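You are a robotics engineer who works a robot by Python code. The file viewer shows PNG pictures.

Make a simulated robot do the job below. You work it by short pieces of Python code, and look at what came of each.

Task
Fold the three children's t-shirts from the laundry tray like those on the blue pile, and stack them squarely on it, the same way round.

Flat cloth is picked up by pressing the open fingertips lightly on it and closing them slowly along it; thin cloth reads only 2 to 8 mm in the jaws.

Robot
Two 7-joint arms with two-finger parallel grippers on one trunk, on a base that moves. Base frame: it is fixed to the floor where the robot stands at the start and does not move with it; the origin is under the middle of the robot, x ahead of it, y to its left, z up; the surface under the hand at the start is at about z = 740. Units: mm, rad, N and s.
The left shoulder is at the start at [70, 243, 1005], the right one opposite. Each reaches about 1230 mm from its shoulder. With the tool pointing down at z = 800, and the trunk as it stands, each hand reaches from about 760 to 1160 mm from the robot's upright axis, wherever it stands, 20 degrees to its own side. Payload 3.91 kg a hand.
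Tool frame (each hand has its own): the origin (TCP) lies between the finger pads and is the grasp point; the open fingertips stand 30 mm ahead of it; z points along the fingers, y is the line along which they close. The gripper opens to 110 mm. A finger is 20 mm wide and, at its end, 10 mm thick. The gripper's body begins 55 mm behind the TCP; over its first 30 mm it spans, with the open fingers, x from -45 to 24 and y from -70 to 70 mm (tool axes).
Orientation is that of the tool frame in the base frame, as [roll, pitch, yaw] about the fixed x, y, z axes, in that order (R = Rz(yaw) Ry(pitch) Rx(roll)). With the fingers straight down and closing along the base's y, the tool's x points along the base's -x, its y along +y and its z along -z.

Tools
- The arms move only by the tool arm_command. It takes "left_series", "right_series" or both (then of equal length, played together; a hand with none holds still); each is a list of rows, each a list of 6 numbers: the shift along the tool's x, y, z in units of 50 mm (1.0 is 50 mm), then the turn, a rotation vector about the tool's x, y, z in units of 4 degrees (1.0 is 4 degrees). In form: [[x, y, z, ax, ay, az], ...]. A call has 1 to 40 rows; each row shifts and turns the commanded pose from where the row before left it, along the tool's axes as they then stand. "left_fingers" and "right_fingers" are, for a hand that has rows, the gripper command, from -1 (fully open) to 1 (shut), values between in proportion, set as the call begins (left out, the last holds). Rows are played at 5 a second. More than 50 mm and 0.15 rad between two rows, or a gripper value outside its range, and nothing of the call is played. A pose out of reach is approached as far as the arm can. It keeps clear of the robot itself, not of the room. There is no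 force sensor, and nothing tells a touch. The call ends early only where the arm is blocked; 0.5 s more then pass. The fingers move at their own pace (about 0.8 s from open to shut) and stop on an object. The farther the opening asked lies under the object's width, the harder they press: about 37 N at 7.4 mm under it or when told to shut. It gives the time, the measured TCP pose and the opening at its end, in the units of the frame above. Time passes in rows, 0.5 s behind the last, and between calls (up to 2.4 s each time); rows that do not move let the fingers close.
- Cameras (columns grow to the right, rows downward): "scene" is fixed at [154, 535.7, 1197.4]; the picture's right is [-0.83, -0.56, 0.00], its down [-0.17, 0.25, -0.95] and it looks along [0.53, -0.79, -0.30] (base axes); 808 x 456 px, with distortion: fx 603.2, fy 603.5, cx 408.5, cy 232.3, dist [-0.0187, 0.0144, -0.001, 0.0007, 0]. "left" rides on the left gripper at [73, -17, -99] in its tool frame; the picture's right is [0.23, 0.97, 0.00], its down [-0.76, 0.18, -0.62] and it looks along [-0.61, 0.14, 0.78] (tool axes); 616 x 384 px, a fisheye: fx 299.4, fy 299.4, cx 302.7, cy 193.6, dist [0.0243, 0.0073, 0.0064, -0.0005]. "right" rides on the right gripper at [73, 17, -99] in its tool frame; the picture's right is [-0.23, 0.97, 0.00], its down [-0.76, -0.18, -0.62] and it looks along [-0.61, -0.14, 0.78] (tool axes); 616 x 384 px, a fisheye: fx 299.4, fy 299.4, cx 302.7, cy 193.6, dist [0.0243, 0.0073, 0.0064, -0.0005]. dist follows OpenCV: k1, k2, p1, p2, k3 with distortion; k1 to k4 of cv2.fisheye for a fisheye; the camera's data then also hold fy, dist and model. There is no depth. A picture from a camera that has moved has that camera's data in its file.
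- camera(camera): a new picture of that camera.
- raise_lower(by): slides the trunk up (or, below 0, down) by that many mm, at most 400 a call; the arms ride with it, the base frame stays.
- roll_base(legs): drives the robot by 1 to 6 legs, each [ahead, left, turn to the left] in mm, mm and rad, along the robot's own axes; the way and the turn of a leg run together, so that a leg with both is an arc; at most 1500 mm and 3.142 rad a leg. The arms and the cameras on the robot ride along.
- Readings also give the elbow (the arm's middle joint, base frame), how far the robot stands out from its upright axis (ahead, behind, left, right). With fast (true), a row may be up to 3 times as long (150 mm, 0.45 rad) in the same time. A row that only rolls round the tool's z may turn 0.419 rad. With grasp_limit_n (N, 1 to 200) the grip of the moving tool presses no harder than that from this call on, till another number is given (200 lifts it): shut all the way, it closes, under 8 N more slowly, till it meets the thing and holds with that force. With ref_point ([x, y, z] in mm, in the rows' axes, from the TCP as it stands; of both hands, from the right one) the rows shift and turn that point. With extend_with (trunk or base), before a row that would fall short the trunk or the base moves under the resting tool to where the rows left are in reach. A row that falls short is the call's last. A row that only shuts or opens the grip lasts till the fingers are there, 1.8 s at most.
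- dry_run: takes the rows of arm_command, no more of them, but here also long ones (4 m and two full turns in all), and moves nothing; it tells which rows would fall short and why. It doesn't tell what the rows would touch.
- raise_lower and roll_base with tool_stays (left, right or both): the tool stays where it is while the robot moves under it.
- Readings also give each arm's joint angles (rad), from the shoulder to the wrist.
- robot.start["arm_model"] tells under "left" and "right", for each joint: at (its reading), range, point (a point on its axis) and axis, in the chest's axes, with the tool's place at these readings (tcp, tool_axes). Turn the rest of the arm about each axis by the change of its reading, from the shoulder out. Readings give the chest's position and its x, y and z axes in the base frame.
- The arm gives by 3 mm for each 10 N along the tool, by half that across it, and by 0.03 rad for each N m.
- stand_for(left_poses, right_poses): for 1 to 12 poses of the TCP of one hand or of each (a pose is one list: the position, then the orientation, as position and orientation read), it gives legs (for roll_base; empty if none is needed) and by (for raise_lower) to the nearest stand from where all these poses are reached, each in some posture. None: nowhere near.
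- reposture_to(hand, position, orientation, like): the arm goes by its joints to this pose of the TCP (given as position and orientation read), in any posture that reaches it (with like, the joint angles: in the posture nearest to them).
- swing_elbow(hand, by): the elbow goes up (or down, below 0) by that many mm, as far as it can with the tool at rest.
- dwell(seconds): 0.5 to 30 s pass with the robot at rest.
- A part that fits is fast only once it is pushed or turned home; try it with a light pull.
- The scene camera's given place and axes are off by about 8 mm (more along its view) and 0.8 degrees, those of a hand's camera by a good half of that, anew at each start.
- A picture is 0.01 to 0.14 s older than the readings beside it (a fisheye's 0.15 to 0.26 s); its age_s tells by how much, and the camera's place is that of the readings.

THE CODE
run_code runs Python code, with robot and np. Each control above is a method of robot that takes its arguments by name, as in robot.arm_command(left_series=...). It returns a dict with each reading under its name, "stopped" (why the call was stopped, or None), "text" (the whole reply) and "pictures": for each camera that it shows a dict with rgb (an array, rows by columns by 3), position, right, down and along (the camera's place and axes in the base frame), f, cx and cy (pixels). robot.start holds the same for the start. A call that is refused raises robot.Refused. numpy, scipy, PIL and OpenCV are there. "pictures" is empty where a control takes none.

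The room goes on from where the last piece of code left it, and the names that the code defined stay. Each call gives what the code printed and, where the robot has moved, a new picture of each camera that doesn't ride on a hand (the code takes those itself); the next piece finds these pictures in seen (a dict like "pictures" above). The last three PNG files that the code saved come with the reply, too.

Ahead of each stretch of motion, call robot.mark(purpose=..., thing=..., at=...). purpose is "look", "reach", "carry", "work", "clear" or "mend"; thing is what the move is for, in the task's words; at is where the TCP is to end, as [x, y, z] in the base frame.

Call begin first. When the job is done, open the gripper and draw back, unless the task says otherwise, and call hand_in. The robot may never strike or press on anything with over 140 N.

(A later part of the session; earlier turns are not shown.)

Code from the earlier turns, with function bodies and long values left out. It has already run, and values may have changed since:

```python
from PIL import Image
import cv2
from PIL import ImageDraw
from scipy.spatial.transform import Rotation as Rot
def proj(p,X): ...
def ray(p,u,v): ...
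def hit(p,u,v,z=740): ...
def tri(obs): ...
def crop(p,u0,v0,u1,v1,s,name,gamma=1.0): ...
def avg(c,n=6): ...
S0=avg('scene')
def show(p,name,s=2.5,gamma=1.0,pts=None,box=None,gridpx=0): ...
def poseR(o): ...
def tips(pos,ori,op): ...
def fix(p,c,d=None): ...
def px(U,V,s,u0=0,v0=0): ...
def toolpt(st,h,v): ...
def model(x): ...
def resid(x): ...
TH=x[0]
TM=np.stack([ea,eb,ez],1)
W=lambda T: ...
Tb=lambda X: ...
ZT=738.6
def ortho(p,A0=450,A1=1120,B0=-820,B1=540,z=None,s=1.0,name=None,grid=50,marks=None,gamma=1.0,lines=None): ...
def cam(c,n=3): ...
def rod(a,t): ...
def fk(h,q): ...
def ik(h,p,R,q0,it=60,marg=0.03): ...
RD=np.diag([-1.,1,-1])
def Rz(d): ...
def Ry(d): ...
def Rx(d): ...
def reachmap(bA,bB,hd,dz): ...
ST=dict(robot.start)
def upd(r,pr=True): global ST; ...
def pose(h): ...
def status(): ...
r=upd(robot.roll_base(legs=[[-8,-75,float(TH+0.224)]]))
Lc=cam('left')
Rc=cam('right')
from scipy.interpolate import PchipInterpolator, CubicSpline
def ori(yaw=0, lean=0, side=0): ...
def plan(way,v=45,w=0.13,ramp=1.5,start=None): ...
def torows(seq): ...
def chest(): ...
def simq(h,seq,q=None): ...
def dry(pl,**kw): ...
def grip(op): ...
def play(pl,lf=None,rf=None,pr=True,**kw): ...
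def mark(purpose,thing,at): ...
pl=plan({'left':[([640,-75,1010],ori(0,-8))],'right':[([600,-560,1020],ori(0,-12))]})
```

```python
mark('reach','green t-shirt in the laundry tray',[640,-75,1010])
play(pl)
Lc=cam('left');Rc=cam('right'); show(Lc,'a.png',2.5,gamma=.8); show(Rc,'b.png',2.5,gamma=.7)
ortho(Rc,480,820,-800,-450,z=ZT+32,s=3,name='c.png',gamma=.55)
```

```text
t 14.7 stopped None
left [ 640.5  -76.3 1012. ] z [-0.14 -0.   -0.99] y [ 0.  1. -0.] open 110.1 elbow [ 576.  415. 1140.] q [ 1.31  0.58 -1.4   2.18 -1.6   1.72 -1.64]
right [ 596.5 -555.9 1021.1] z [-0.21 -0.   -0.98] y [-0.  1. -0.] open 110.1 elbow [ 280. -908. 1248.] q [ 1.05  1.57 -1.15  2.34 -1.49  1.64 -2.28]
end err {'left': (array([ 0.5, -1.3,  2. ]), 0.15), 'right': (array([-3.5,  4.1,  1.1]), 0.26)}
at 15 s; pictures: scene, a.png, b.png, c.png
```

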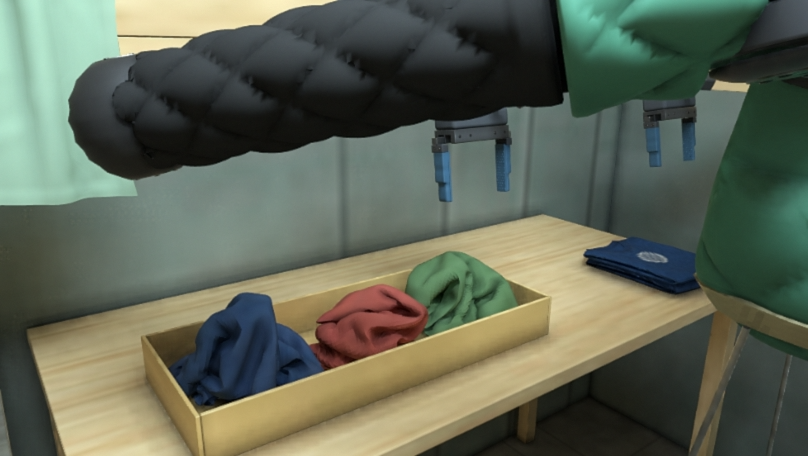

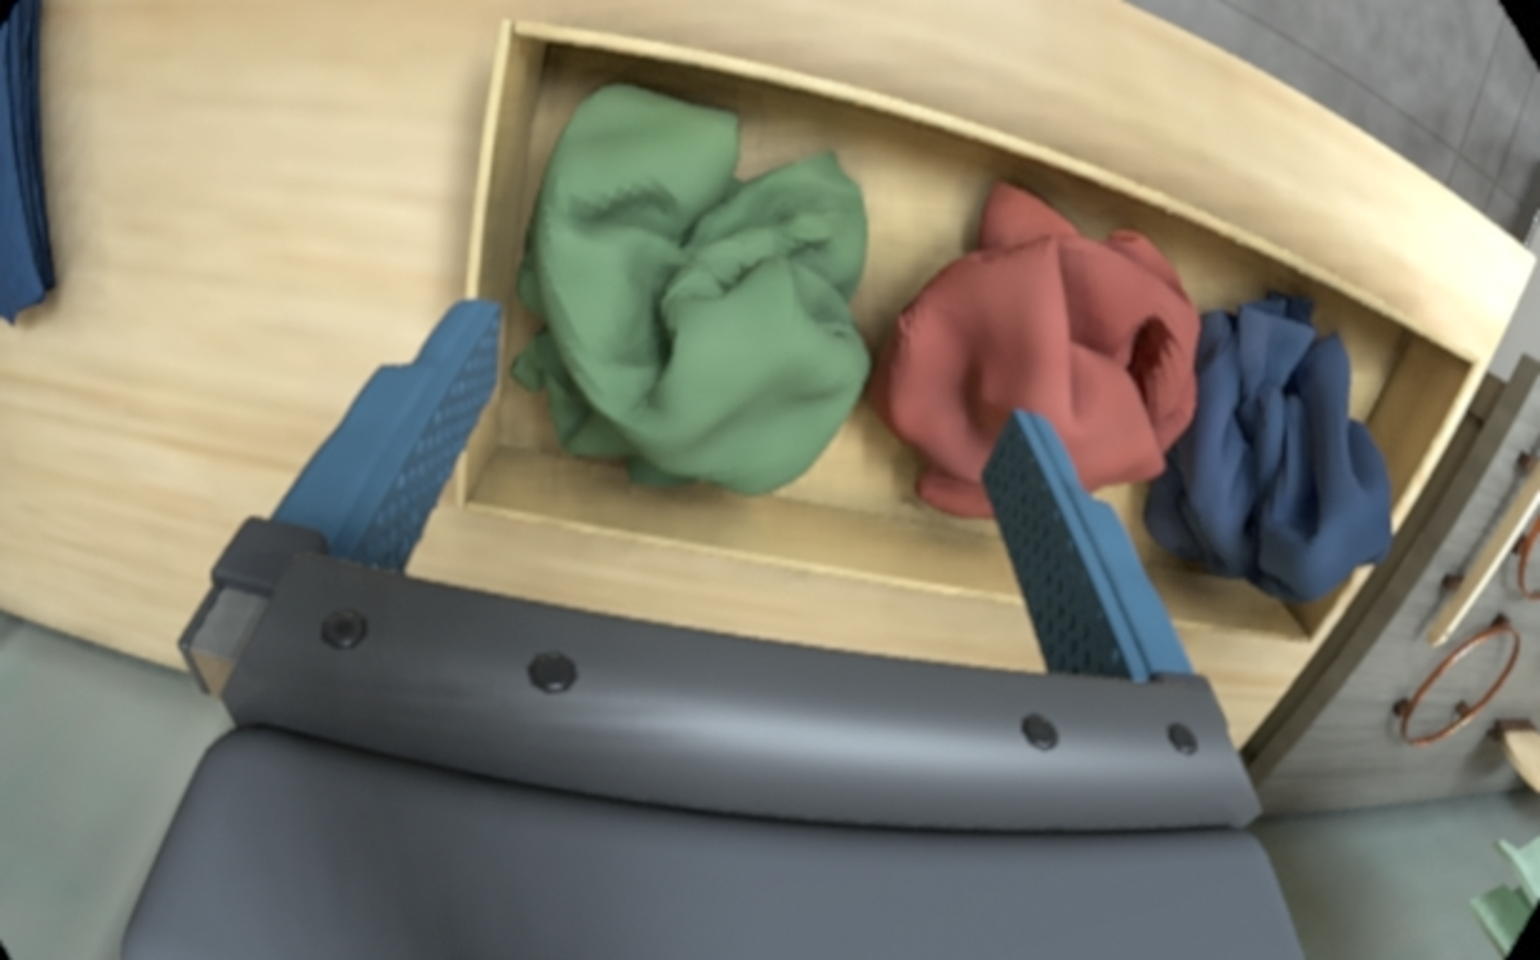

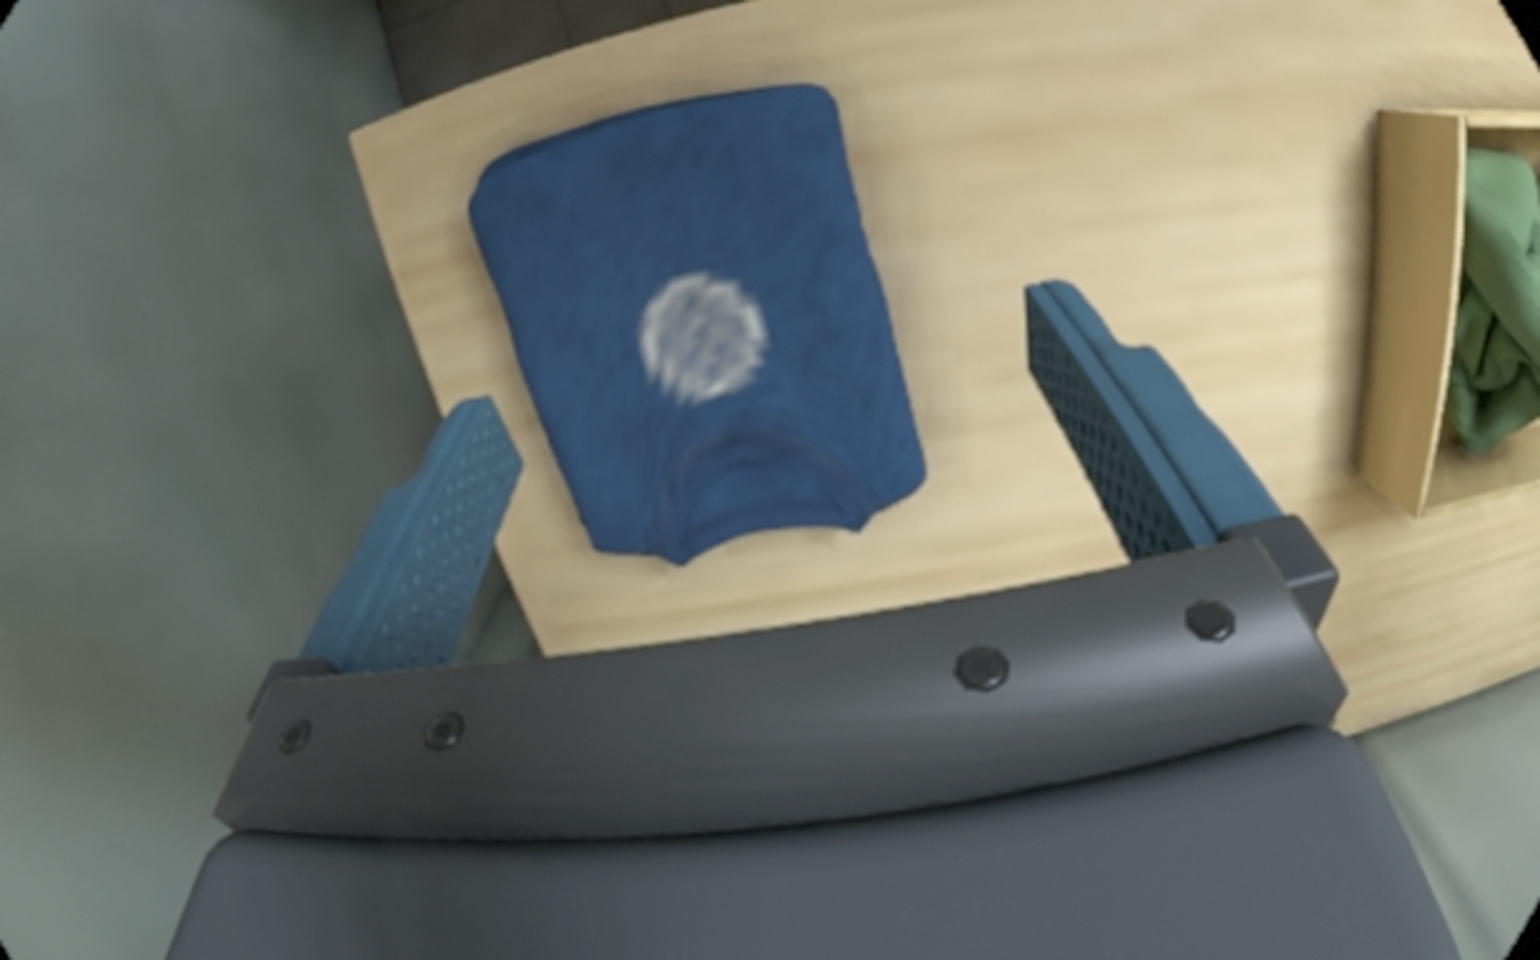

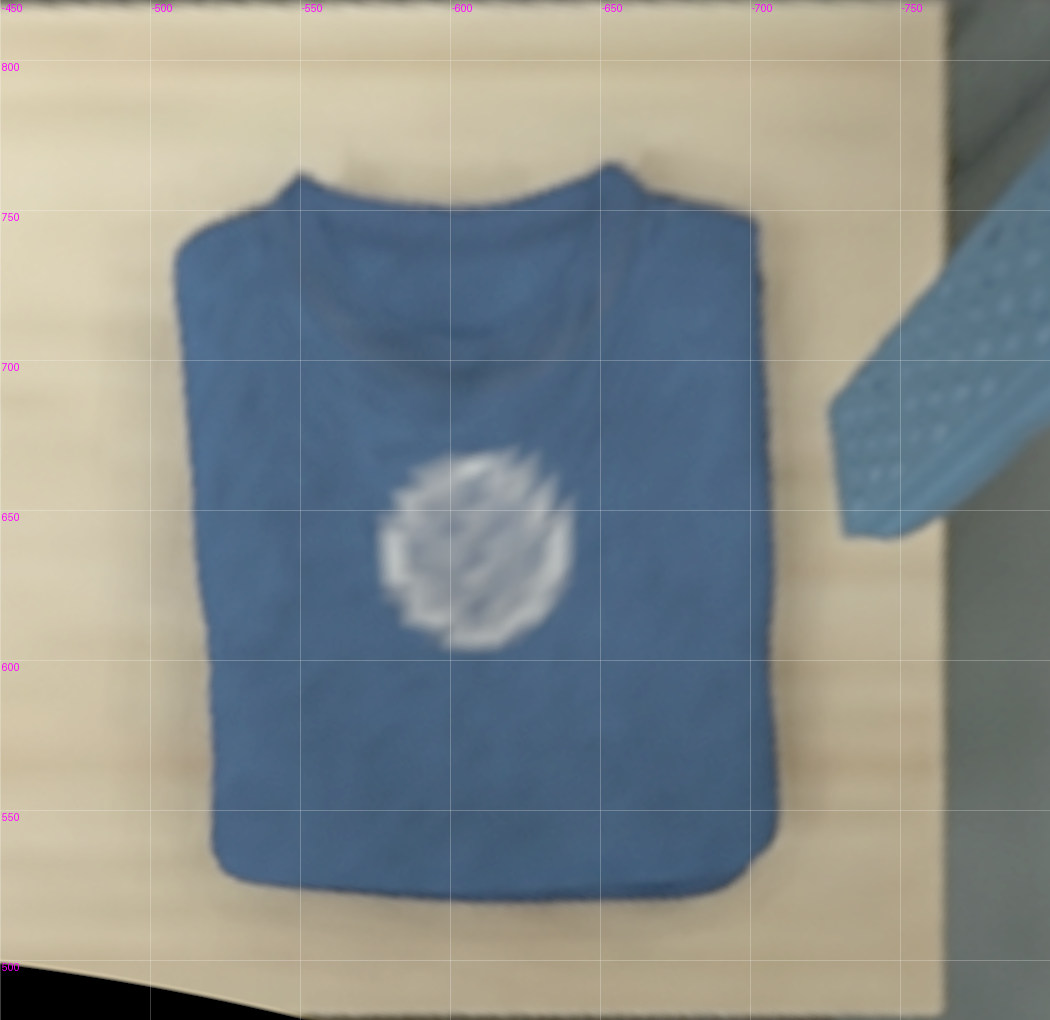

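```python
PILE0=Rc
def integ(p,R,rows,mode):
    for r in rows:
        r=np.array(r); dR=Rot.from_rotvec(np.radians(r[3:]*4)).as_matrix(); Rm=R@Rot.from_rotvec(np.radians(r[3:]*4)*mode).as_matrix()
        p=p+Rm@r[:3]*50; R=R@dR
    return p
for h in pl:
    print(h,[(integ(*pl[h][0],torows(pl[h]),m)-pl[h][-1][0]).round(1) for m in(0,.5,1)])
    q=robot.camera(camera=h); print(q.keys()); q=q['pictures'][h]
    p,R=pose(h); print(Tb(q['position'])-(p+R@np.array([73,-17 if h=='left' else 17,-99])))
def enh(p,box,s,name,clip=3.0,rot=False,pts=None,gridpx=20):
    u0,v0,u1,v1=box
    a=cv2.resize(p['rgb'][v0:v1,u0:u1],None,fx=s,fy=s,interpolation=cv2.INTER_CUBIC)
    lab=cv2.cvtColor(a,cv2.COLOR_RGB2LAB); lab[...,0]=cv2.createCLAHE(clip,(4,4)).apply(lab[...,0]); a=cv2.cvtColor(lab,cv2.COLOR_LAB2RGB)
    I=Image.fromarray(a); D=ImageDraw.Draw(I,'RGBA')
    for u in range((u0//gridpx+1)*gridpx,u1,gridpx):
        U=(u+.5-u0)*s; D.line([(U,0),(U,8)],fill=(255,0,255,255)); D.text((U+2,8),str(u),fill=(255,0,255,255))
    for v in range((v0//gridpx+1)*gridpx,v1,gridpx):
        V=(v+.5-v0)*s; D.line([(0,V),(8,V)],fill=(255,0,255,255)); D.text((10,V-4),str(v),fill=(255,0,255,255))
    if pts is not None:
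        for i,q in enumerate(proj(p,W(np.array(pts,float).reshape(-1,3)))):
            U,V=(q[0]+.5-u0)*s,(q[1]+.5-v0)*s; D.ellipse([U-2.5,V-2.5,U+2.5,V+2.5],fill=(255,255,0,255)); D.text((U+4,V),str(i),fill=(255,255,0,255))
    if name: I.save(name)
    return I
Lc=cam('left',8); S=cam('scene',8)
enh(Lc,(190,20,370,210),5,'a.png'); enh(S,(390,240,530,345),9,'b.png')
```

```text
left [array([-0.,  0.,  0.]), array([-1.7,  0.3,  0.6]), array([-3.3,  0.6,  1.2])]
dict_keys(['stopped', 'text', 'taken', 'pictures'])
[-0.606 -0.474 -0.403]
right [array([-0.,  0.,  0.]), array([-0.5,  1.5,  3.5]), array([-1. ,  3.1,  6.9])]
dict_keys(['stopped', 'text', 'taken', 'pictures'])
[-0.173 -1.623 -0.599]
at 15 s; pictures: a.png, b.png
```

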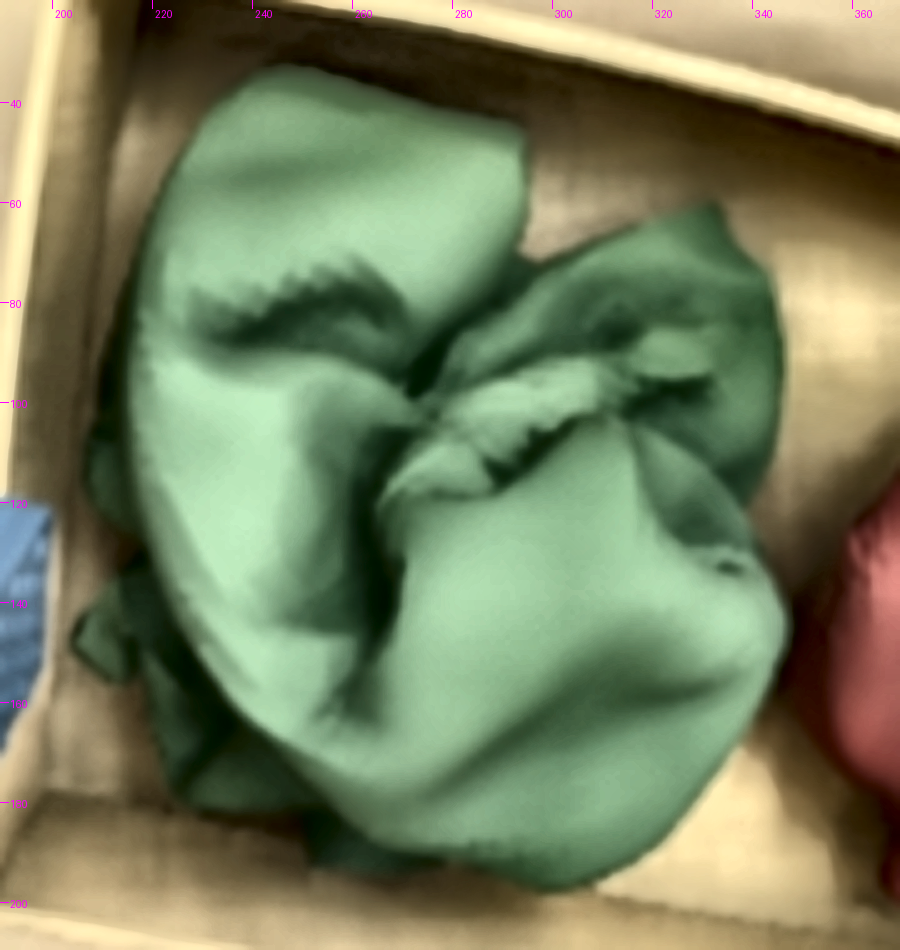

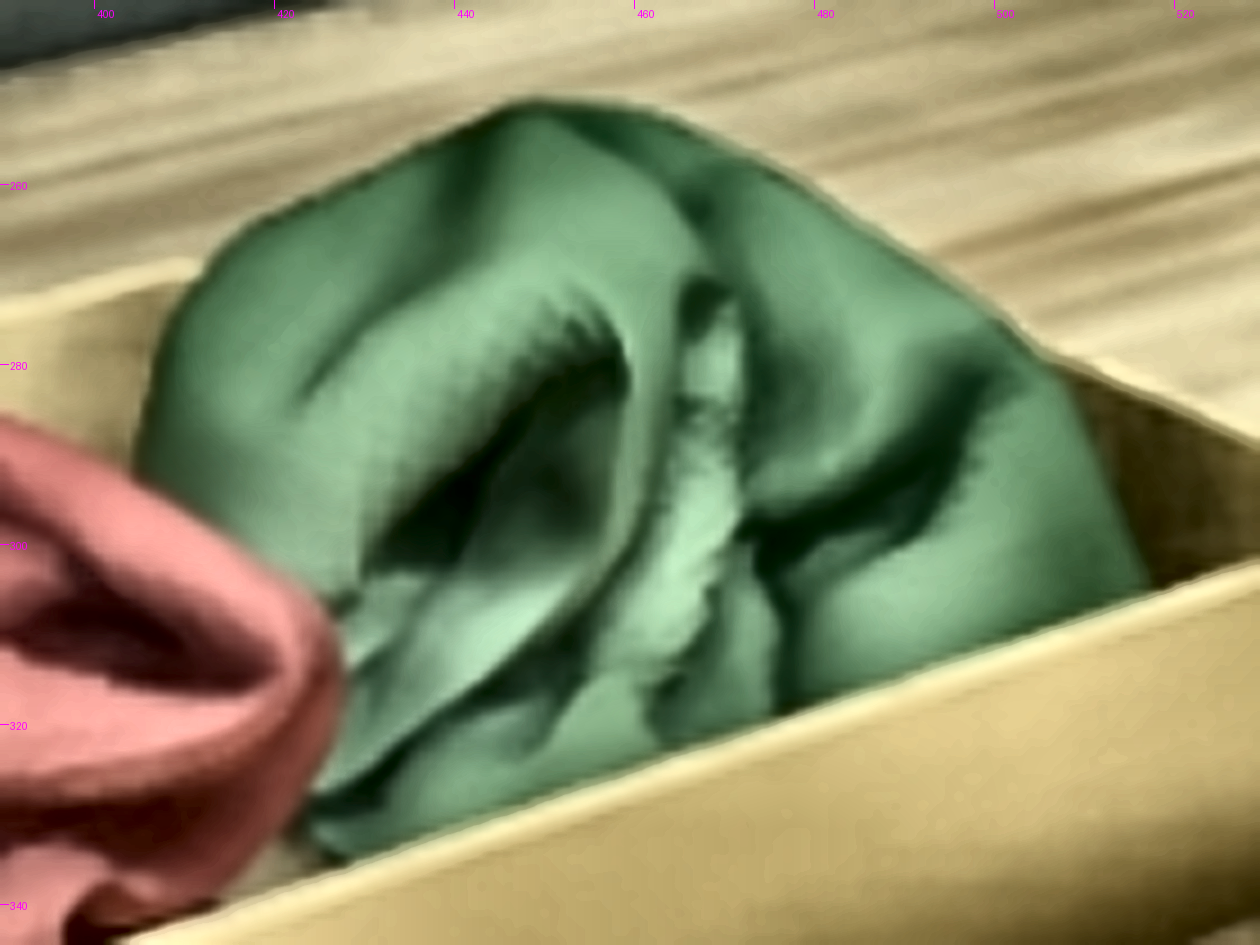

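```python
def tri3(*obs):
    X,e=tri(obs); return Tb(X).round(1),np.round(e,1)
def hitT(p,u,v,z): return Tb(hit(p,u,v,z))
print(tri3((Lc,267,120),(S,467,272)))
print(tri3((Lc,331,61),(S,424,331)))
print(tri3((Lc,313,104),(S,458,297)))
print(tri3((Lc,258,168),(S,449,251)))
print(tri3((Lc,240,152),(S,462,252)))
print(tri3((Lc,220,100),(S,497,272)))
print(tri3((Lc,272,97),(S,472,298)))
g=tri3((Lc,252,160),(S,455,252));print(g)
ortho(Lc,540,840,-230,70,z=ZT+110,s=3,name='a.png',gamma=.9,marks=[g[0]])
```

```text
(array([668.3, -99.9, 840.1]), array([3.4, 3.4]))
(array([626.7, -18.6, 764.7]), array([36.3, 36.3]))
(array([647. , -58.7, 813.2]), array([0.5, 0.5]))
(array([711.5, -98.3, 864.1]), array([5.2, 5.2]))
(array([ 699.2, -117.7,  862.4]), array([5.5, 5.5]))
(array([ 655.3, -152.4,  833.8]), array([0.6, 0.6]))
(array([ 654.2, -100.7,  797.9]), array([3.2, 3.2]))
(array([ 704.4, -105.5,  863.3]), array([4.9, 4.9]))
at 15 s; pictures: a.png
```

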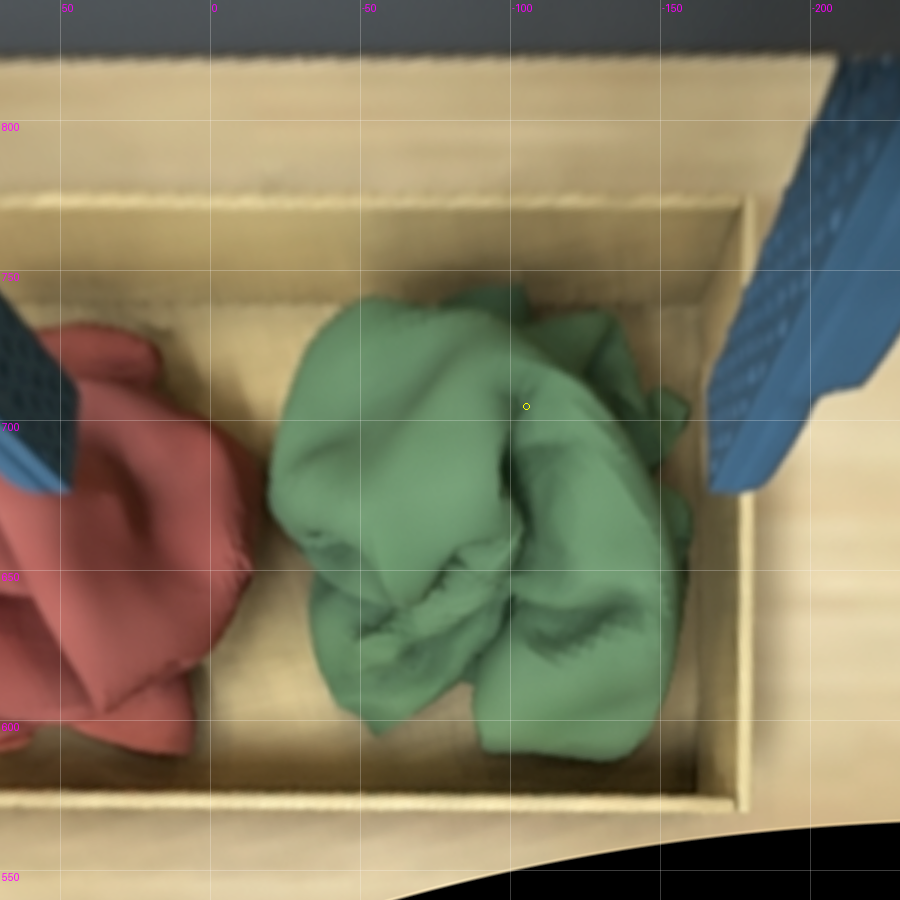

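```python
def hold(n,hs):
    return {h:[pose(h)]*(n+1) for h in hs}
def zfrom(zdir,ydir):
    z=np.array(zdir,float); z/=np.linalg.norm(z); y=np.array(ydir,float); y-=z*(y@z); y/=np.linalg.norm(y); return np.stack([np.cross(y,z),y,z],1)
Rg=ori(30)
pl=plan({'left':[([695,-110,915],Rg),([700,-114,852],Rg)]},v=[45,30])
dry(pl)
Rup=Rot.from_rotvec(np.radians(35)*np.array([-.85,-.5,0])).as_matrix()@ori(0)
print(Rup[:,2])
pl2=plan({'left':[([700,-125,1080],ori(15)),([700,-300,1270],Rup)]},start={'left':pl['left'][-1]})
dry({'left':pl['left']+pl2['left'][1:]})
```

```text
left 9 rows {'err': np.float64(0.0008), 'q': array([ 1.16,  0.49, -1.54,  1.98, -1.96,  1.56, -1.23]), 'elB': (np.float64(371.0), np.float64(410.0)), 'elz': np.float64(1060.0)}
every row is in reach
[ 0.287 -0.488 -0.824]
left 22 rows {'err': np.float64(0.0008), 'q': array([ 1.5 ,  0.24, -1.15,  2.02, -1.81,  1.47, -1.5 ]), 'elB': (np.float64(254.0), np.float64(410.0)), 'elz': np.float64(1060.0)}
every row is in reach
at 15 s; pictures: scene
```

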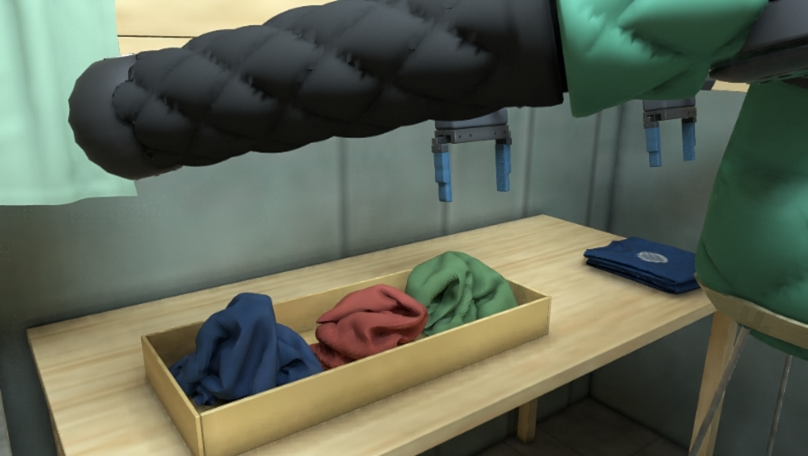

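```python
mark('reach','green t-shirt',[700,-114,852])
play(pl,lf=70)
play(hold(1,['left']),lf=0)
if ST['left_opening']>1.5:
    Rup=Rx(-33)@ori(0)
    mark('carry','green t-shirt',[700,-290,1270])
    play(plan({'left':[([700,-125,1090],ori(15)),([700,-290,1270],Rup)]},v=40))
Lc=cam('left');Rc=cam('right');S=cam('scene'); show(Lc,'a.png',2,gamma=.8); show(Rc,'b.png',2,gamma=.7); show(S,'c.png',2,gamma=.8)
```

```text
t 17.0 stopped None
left [ 697.6 -112.4  850.9] z [-0. -0. -1.] y [-0.5   0.87 -0.  ] open 69.8 elbow [ 571.  376. 1059.] q [ 1.16  0.5  -1.54  2.01 -1.97  1.57 -1.22]
right [ 597.  -556.1 1021.4] z [-0.21 -0.   -0.98] y [-0.  1. -0.] open 110.1 elbow [ 280. -908. 1248.] q [ 1.05  1.57 -1.14  2.34 -1.49  1.64 -2.28]
end err {'left': (array([-2.4,  1.6, -1.1]), 0.22)}
t 18.9 stopped None
left [ 697.7 -111.5  851.8] z [-0.  0. -1.] y [-0.5   0.87  0.  ] open 7.6 elbow [ 577.  373. 1061.] q [ 1.16  0.5  -1.54  2.   -1.97  1.57 -1.22]
right [ 597.  -556.1 1021.3] z [-0.21 -0.   -0.98] y [-0.  1. -0.] open 110.1 elbow [ 280. -908. 1248.] q [ 1.05  1.57 -1.14  2.34 -1.49  1.64 -2.28]
end err {'left': (array([0.1, 0.9, 0.9]), 0.34)}
t 22.3 stopped None
left [ 699.  -291.7 1269. ] z [ 0.   -0.54 -0.84] y [-0.    0.84 -0.54] open 7.4 elbow [ 658.  271. 1226.] q [ 1.49  0.27 -1.12  1.96 -1.5   1.41 -1.55]
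right [ 596.7 -555.8 1021.6] z [-0.21 -0.   -0.98] y [-0.  1. -0.] open 110.1 elbow [ 281. -906. 1249.] q [ 1.04  1.57 -1.14  2.34 -1.49  1.64 -2.27]
end err {'left': (array([-1. , -1.7, -1. ]), 0.32)}
at 24 s; pictures: scene, a.png, b.png, c.png
```

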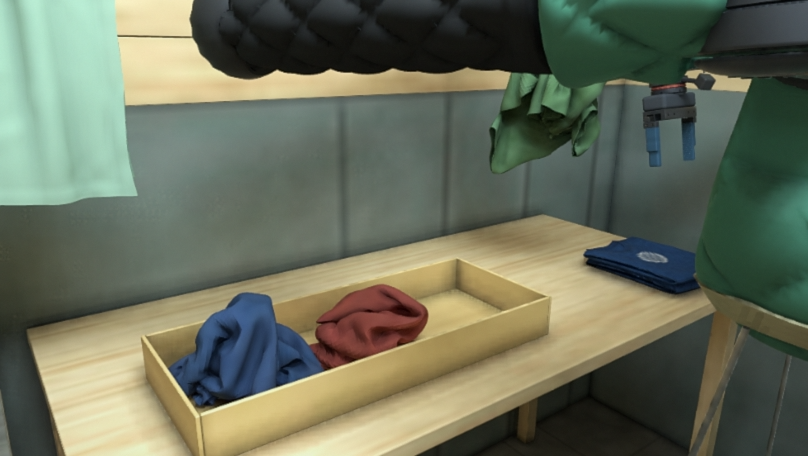

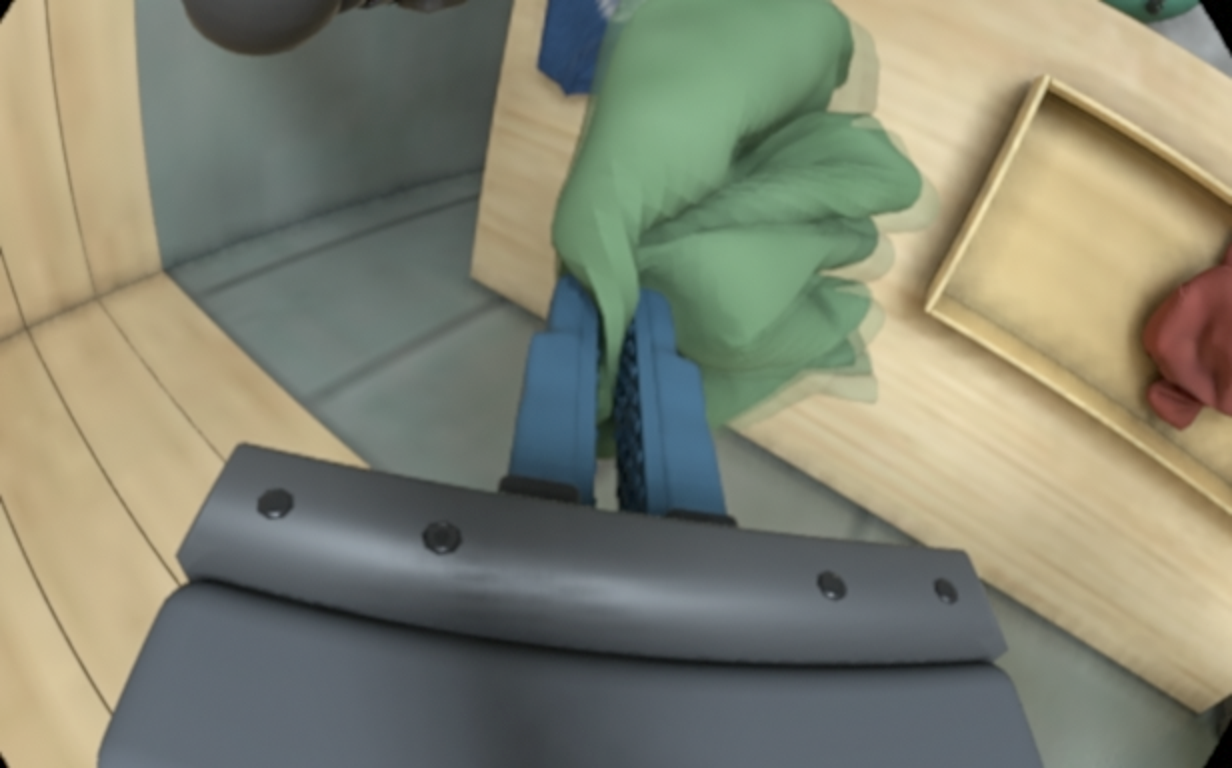

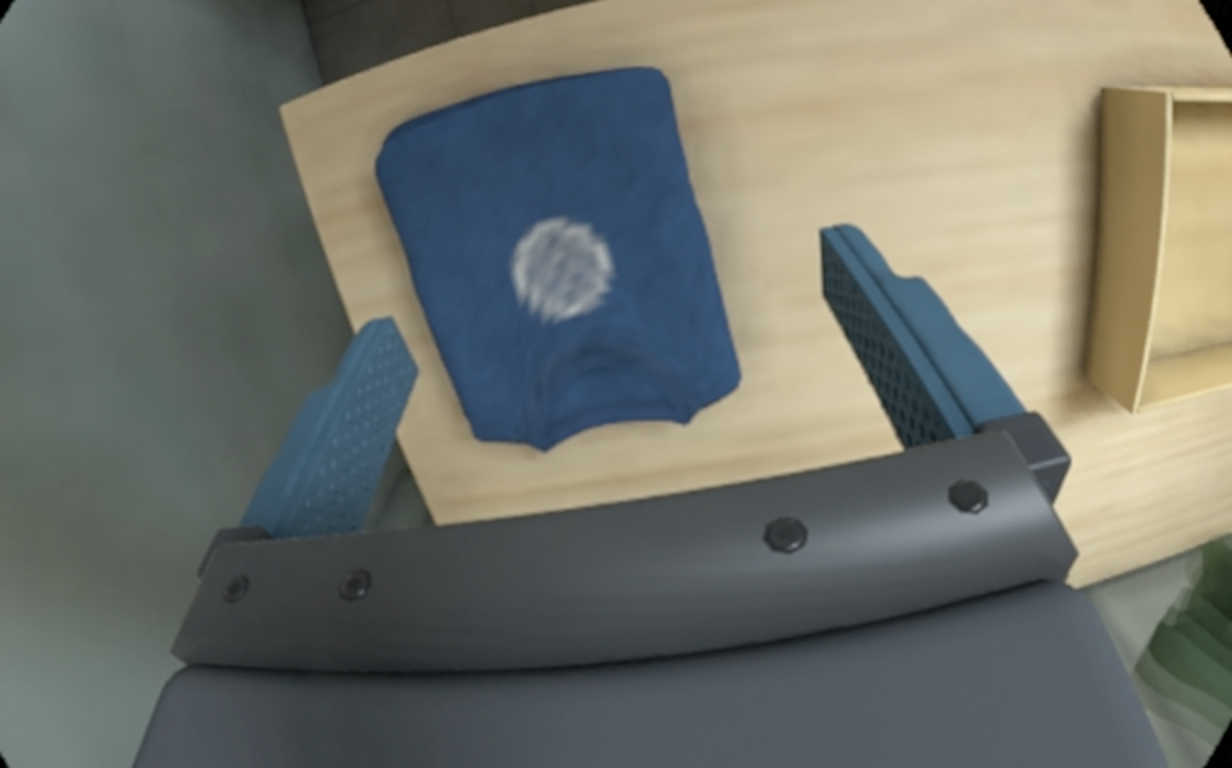

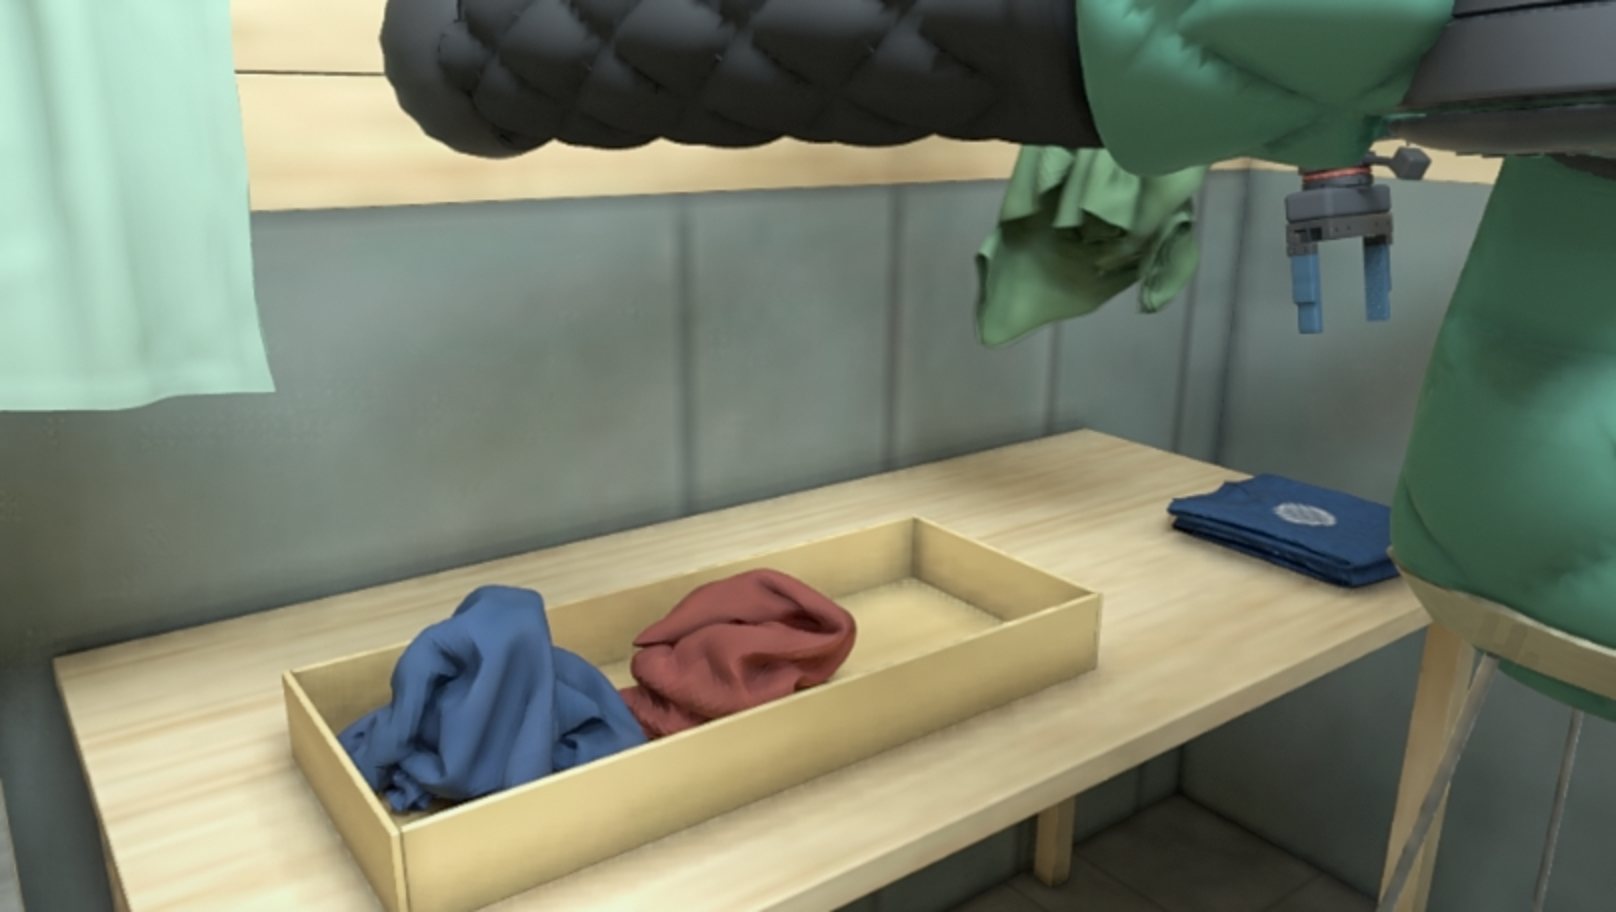

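```python
Lc=cam('left',5);Rc=cam('right',5);S=cam('scene',8)
enh(S,(470,60,620,190),8,'a.png',2); enh(Lc,(250,0,490,240),4,'b.png',2); enh(Rc,(516,240,616,384),5,'c.png',2)
```

```text
at 26 s; pictures: a.png, b.png, c.png
```

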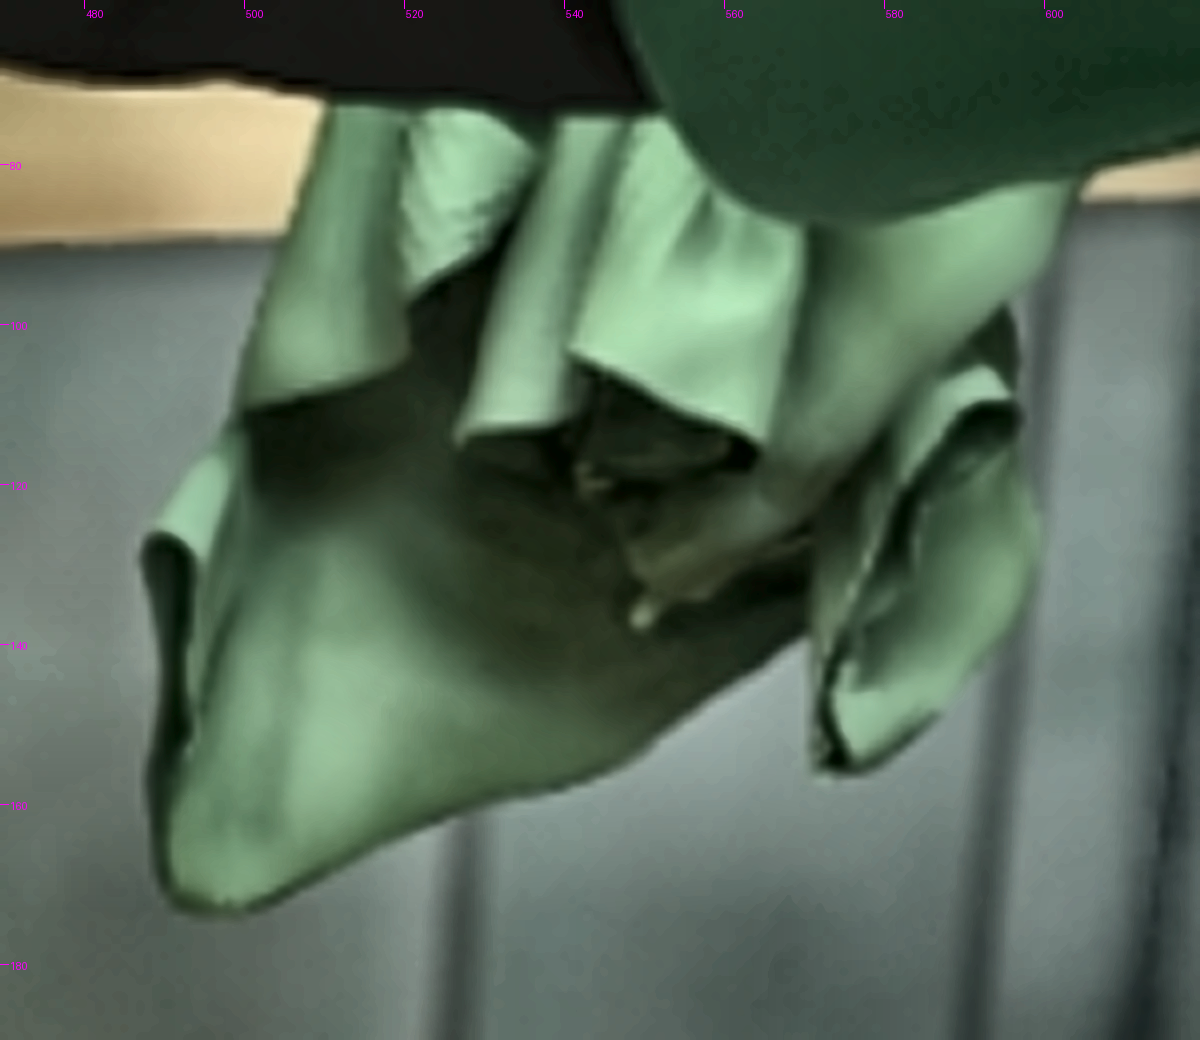

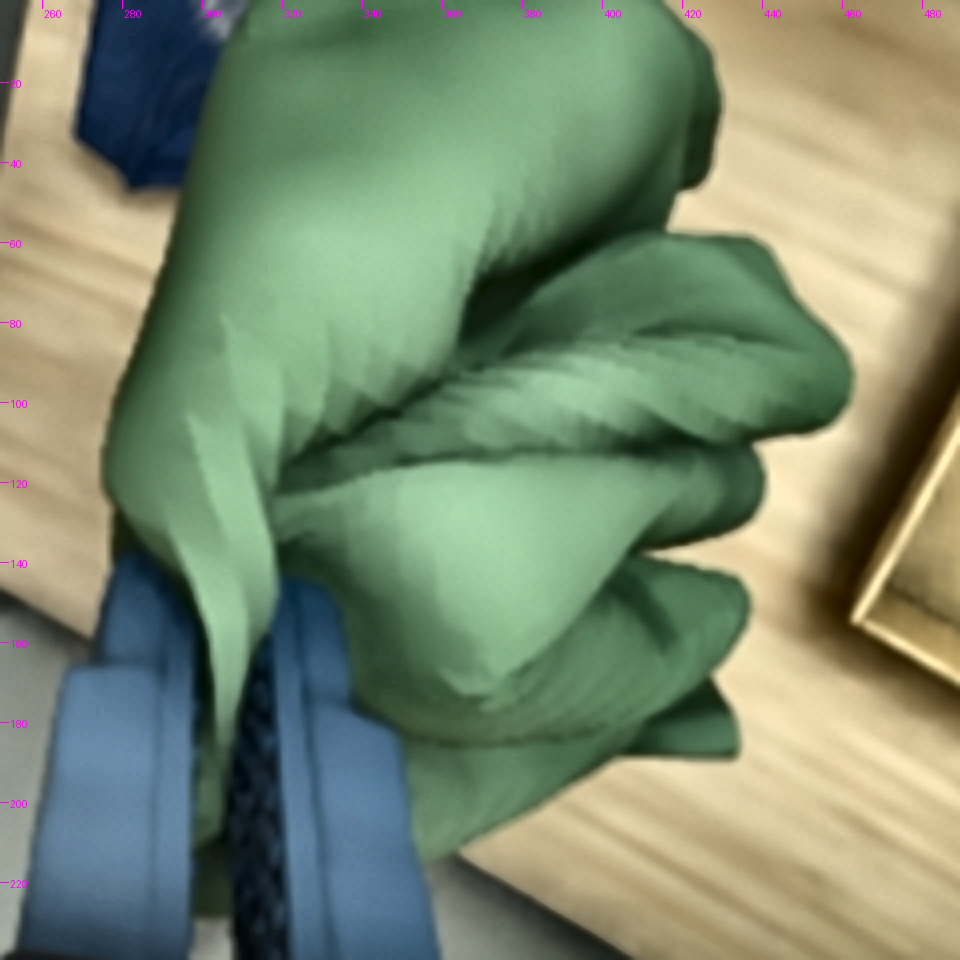

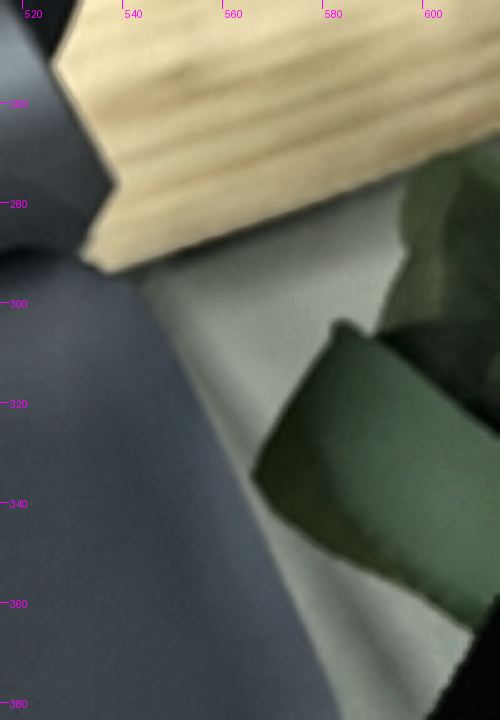

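```python
print('sleeve1 top',tri3((S,488,126),(Lc,434,188)))
print('sleeve2 low',tri3((S,572,155),(Rc,584,304)))
print('sleeve2 side',tri3((S,598,128),(Rc,566,335)))
print('hem a',tri3((S,500,111),(Lc,436,150)))
print('hem b',tri3((S,527,114),(Lc,440,120)),tri3((S,527,114),(Lc,462,95)))
print('hem c',tri3((S,541,103),(Lc,462,95)),tri3((S,565,115),(Lc,437,60)))
print('low',tri3((S,497,173),(Rc,597,280)),tri3((S,497,173),(Rc,605,270)))
print(pose('left'))
```

```text
sleeve1 top (array([ 772.7, -231.3, 1063.2]), array([1.9, 1.9]))
sleeve2 low (array([ 709.6, -387.4, 1019.1]), array([14., 14.]))
sleeve2 side (array([ 685.9, -435.1, 1060.1]), array([3.2, 3.2]))
hem a (array([ 734.5, -239.9, 1089.3]), array([15.6, 15.6]))
hem b (array([ 698.4, -255.8, 1090.1]), array([5.3, 5.3])) (array([ 674.8, -242.1, 1092. ]), array([13.7, 13.7]))
hem c (array([ 664.2, -248.5, 1112.4]), array([3.9, 3.9])) (array([ 645.4, -282.9, 1093.2]), array([0.8, 0.8]))
low (array([ 791.3, -279.6,  966.4]), array([2.2, 2.2])) (array([ 781.4, -270.7,  967.2]), array([4.2, 4.2]))
(array([ 699.006, -291.661, 1269.   ]), array([[-1.   , -0.003,  0.004],
       [-0.005,  0.839, -0.543],
       [-0.002, -0.543, -0.839]]))
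at 26 s; pictures: none, as the robot has not moved
```

```python
enh(fix(S0,'scene'),(400,0,540,50),10,'a.png',1.5)
s=fix(S0,'scene'); o=Tb(s['position'])
for uv in [(421,2),(424,7),(428,13),(470,3),(513,0)]:
    w=Tb(ray(s,*uv)); print(uv,[(o+w*(A-o[0])/w[0]).round() for A in (1100,1000,900)])
```

```text
(421, 2) [array([1100., -324., 1295.]), array([1000., -246., 1287.]), array([ 900., -168., 1278.])]
(424, 7) [array([1100., -333., 1285.]), array([1000., -254., 1278.]), array([ 900., -175., 1270.])]
(428, 13) [array([1100., -345., 1273.]), array([1000., -265., 1267.]), array([ 900., -185., 1260.])]
(470, 3) [array([1100., -471., 1301.]), array([1000., -380., 1292.]), array([ 900., -288., 1283.])]
(513, 0) [array([1100., -615., 1316.]), array([1000., -510., 1305.]), array([ 900., -406., 1295.])]
at 26 s; pictures: a.png
```

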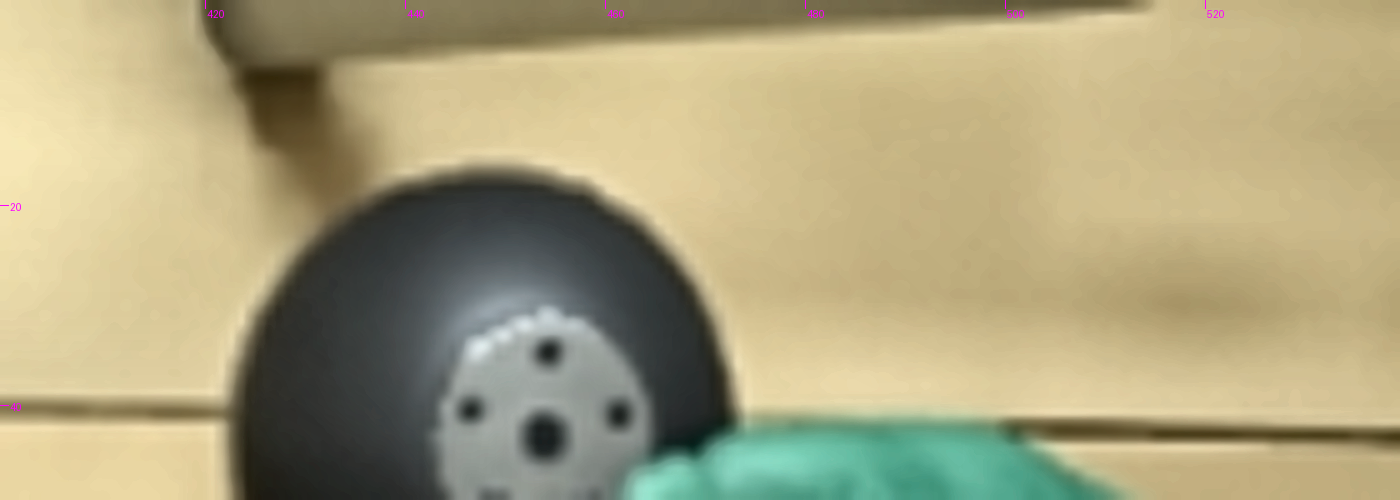

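```python
pl=plan({'left':[([860,-340,1130],ori(15,15,-15)),([900,-365,1000],ori(22,15,-5)),([800,-360,880],ori(22,0,0)),([680,-355,805],ori(22,-10,0))],
         'right':[([600,-580,1040],None),([620,-600,1050],None),([640,-600,1060],None),([660,-600,1070],ori(20,-8))]},v=[45,40,35,30])
dry(pl)
mark('carry','green t-shirt',[680,-355,805])
play(pl)
Lc=cam('left');Rc=cam('right');S=cam('scene'); show(Lc,'a.png',2,gamma=.8); show(Rc,'b.png',2,gamma=.7); enh(S,(430,150,700,330),5,'c.png',1.5)
```

```text
left 20 rows {'err': np.float64(0.0006), 'q': array([ 1.16,  0.07, -1.63,  1.63, -1.82,  1.46, -1.28]), 'elB': (np.float64(103.0), np.float64(262.0)), 'elz': np.float64(1035.0)}
right 20 rows {'err': np.float64(0.001), 'q': array([ 1.1 ,  1.53, -1.08,  2.2 , -1.52,  1.73, -2.72]), 'elB': (np.float64(-914.0), np.float64(-909.0)), 'elz': np.float64(1243.0)}
every row is in reach
t 26.6 stopped stopped in row 4 (left hand): the arm was blocked; the commanded pose is now the measured one
left [ 752.5 -305.1 1242.8] z [ 0.13 -0.46 -0.88] y [-0.03  0.89 -0.46] open 7.4 elbow [ 665.  254. 1244.] q [ 1.52  0.24 -1.21  1.87 -1.63  1.43 -1.55]
right [ 596.5 -562.4 1026.3] z [-0.21 -0.   -0.98] y [-0.  1. -0.] open 110.1 elbow [ 275. -910. 1254.] q [ 1.05  1.58 -1.13  2.34 -1.48  1.65 -2.29]
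end err {'left': (array([ 72.5,  49.9, 437.8]), 35.65), 'right': (array([-63.5,  37.6, -43.7]), 20.2)}
at 29 s; pictures: scene, a.png, b.png, c.png
```

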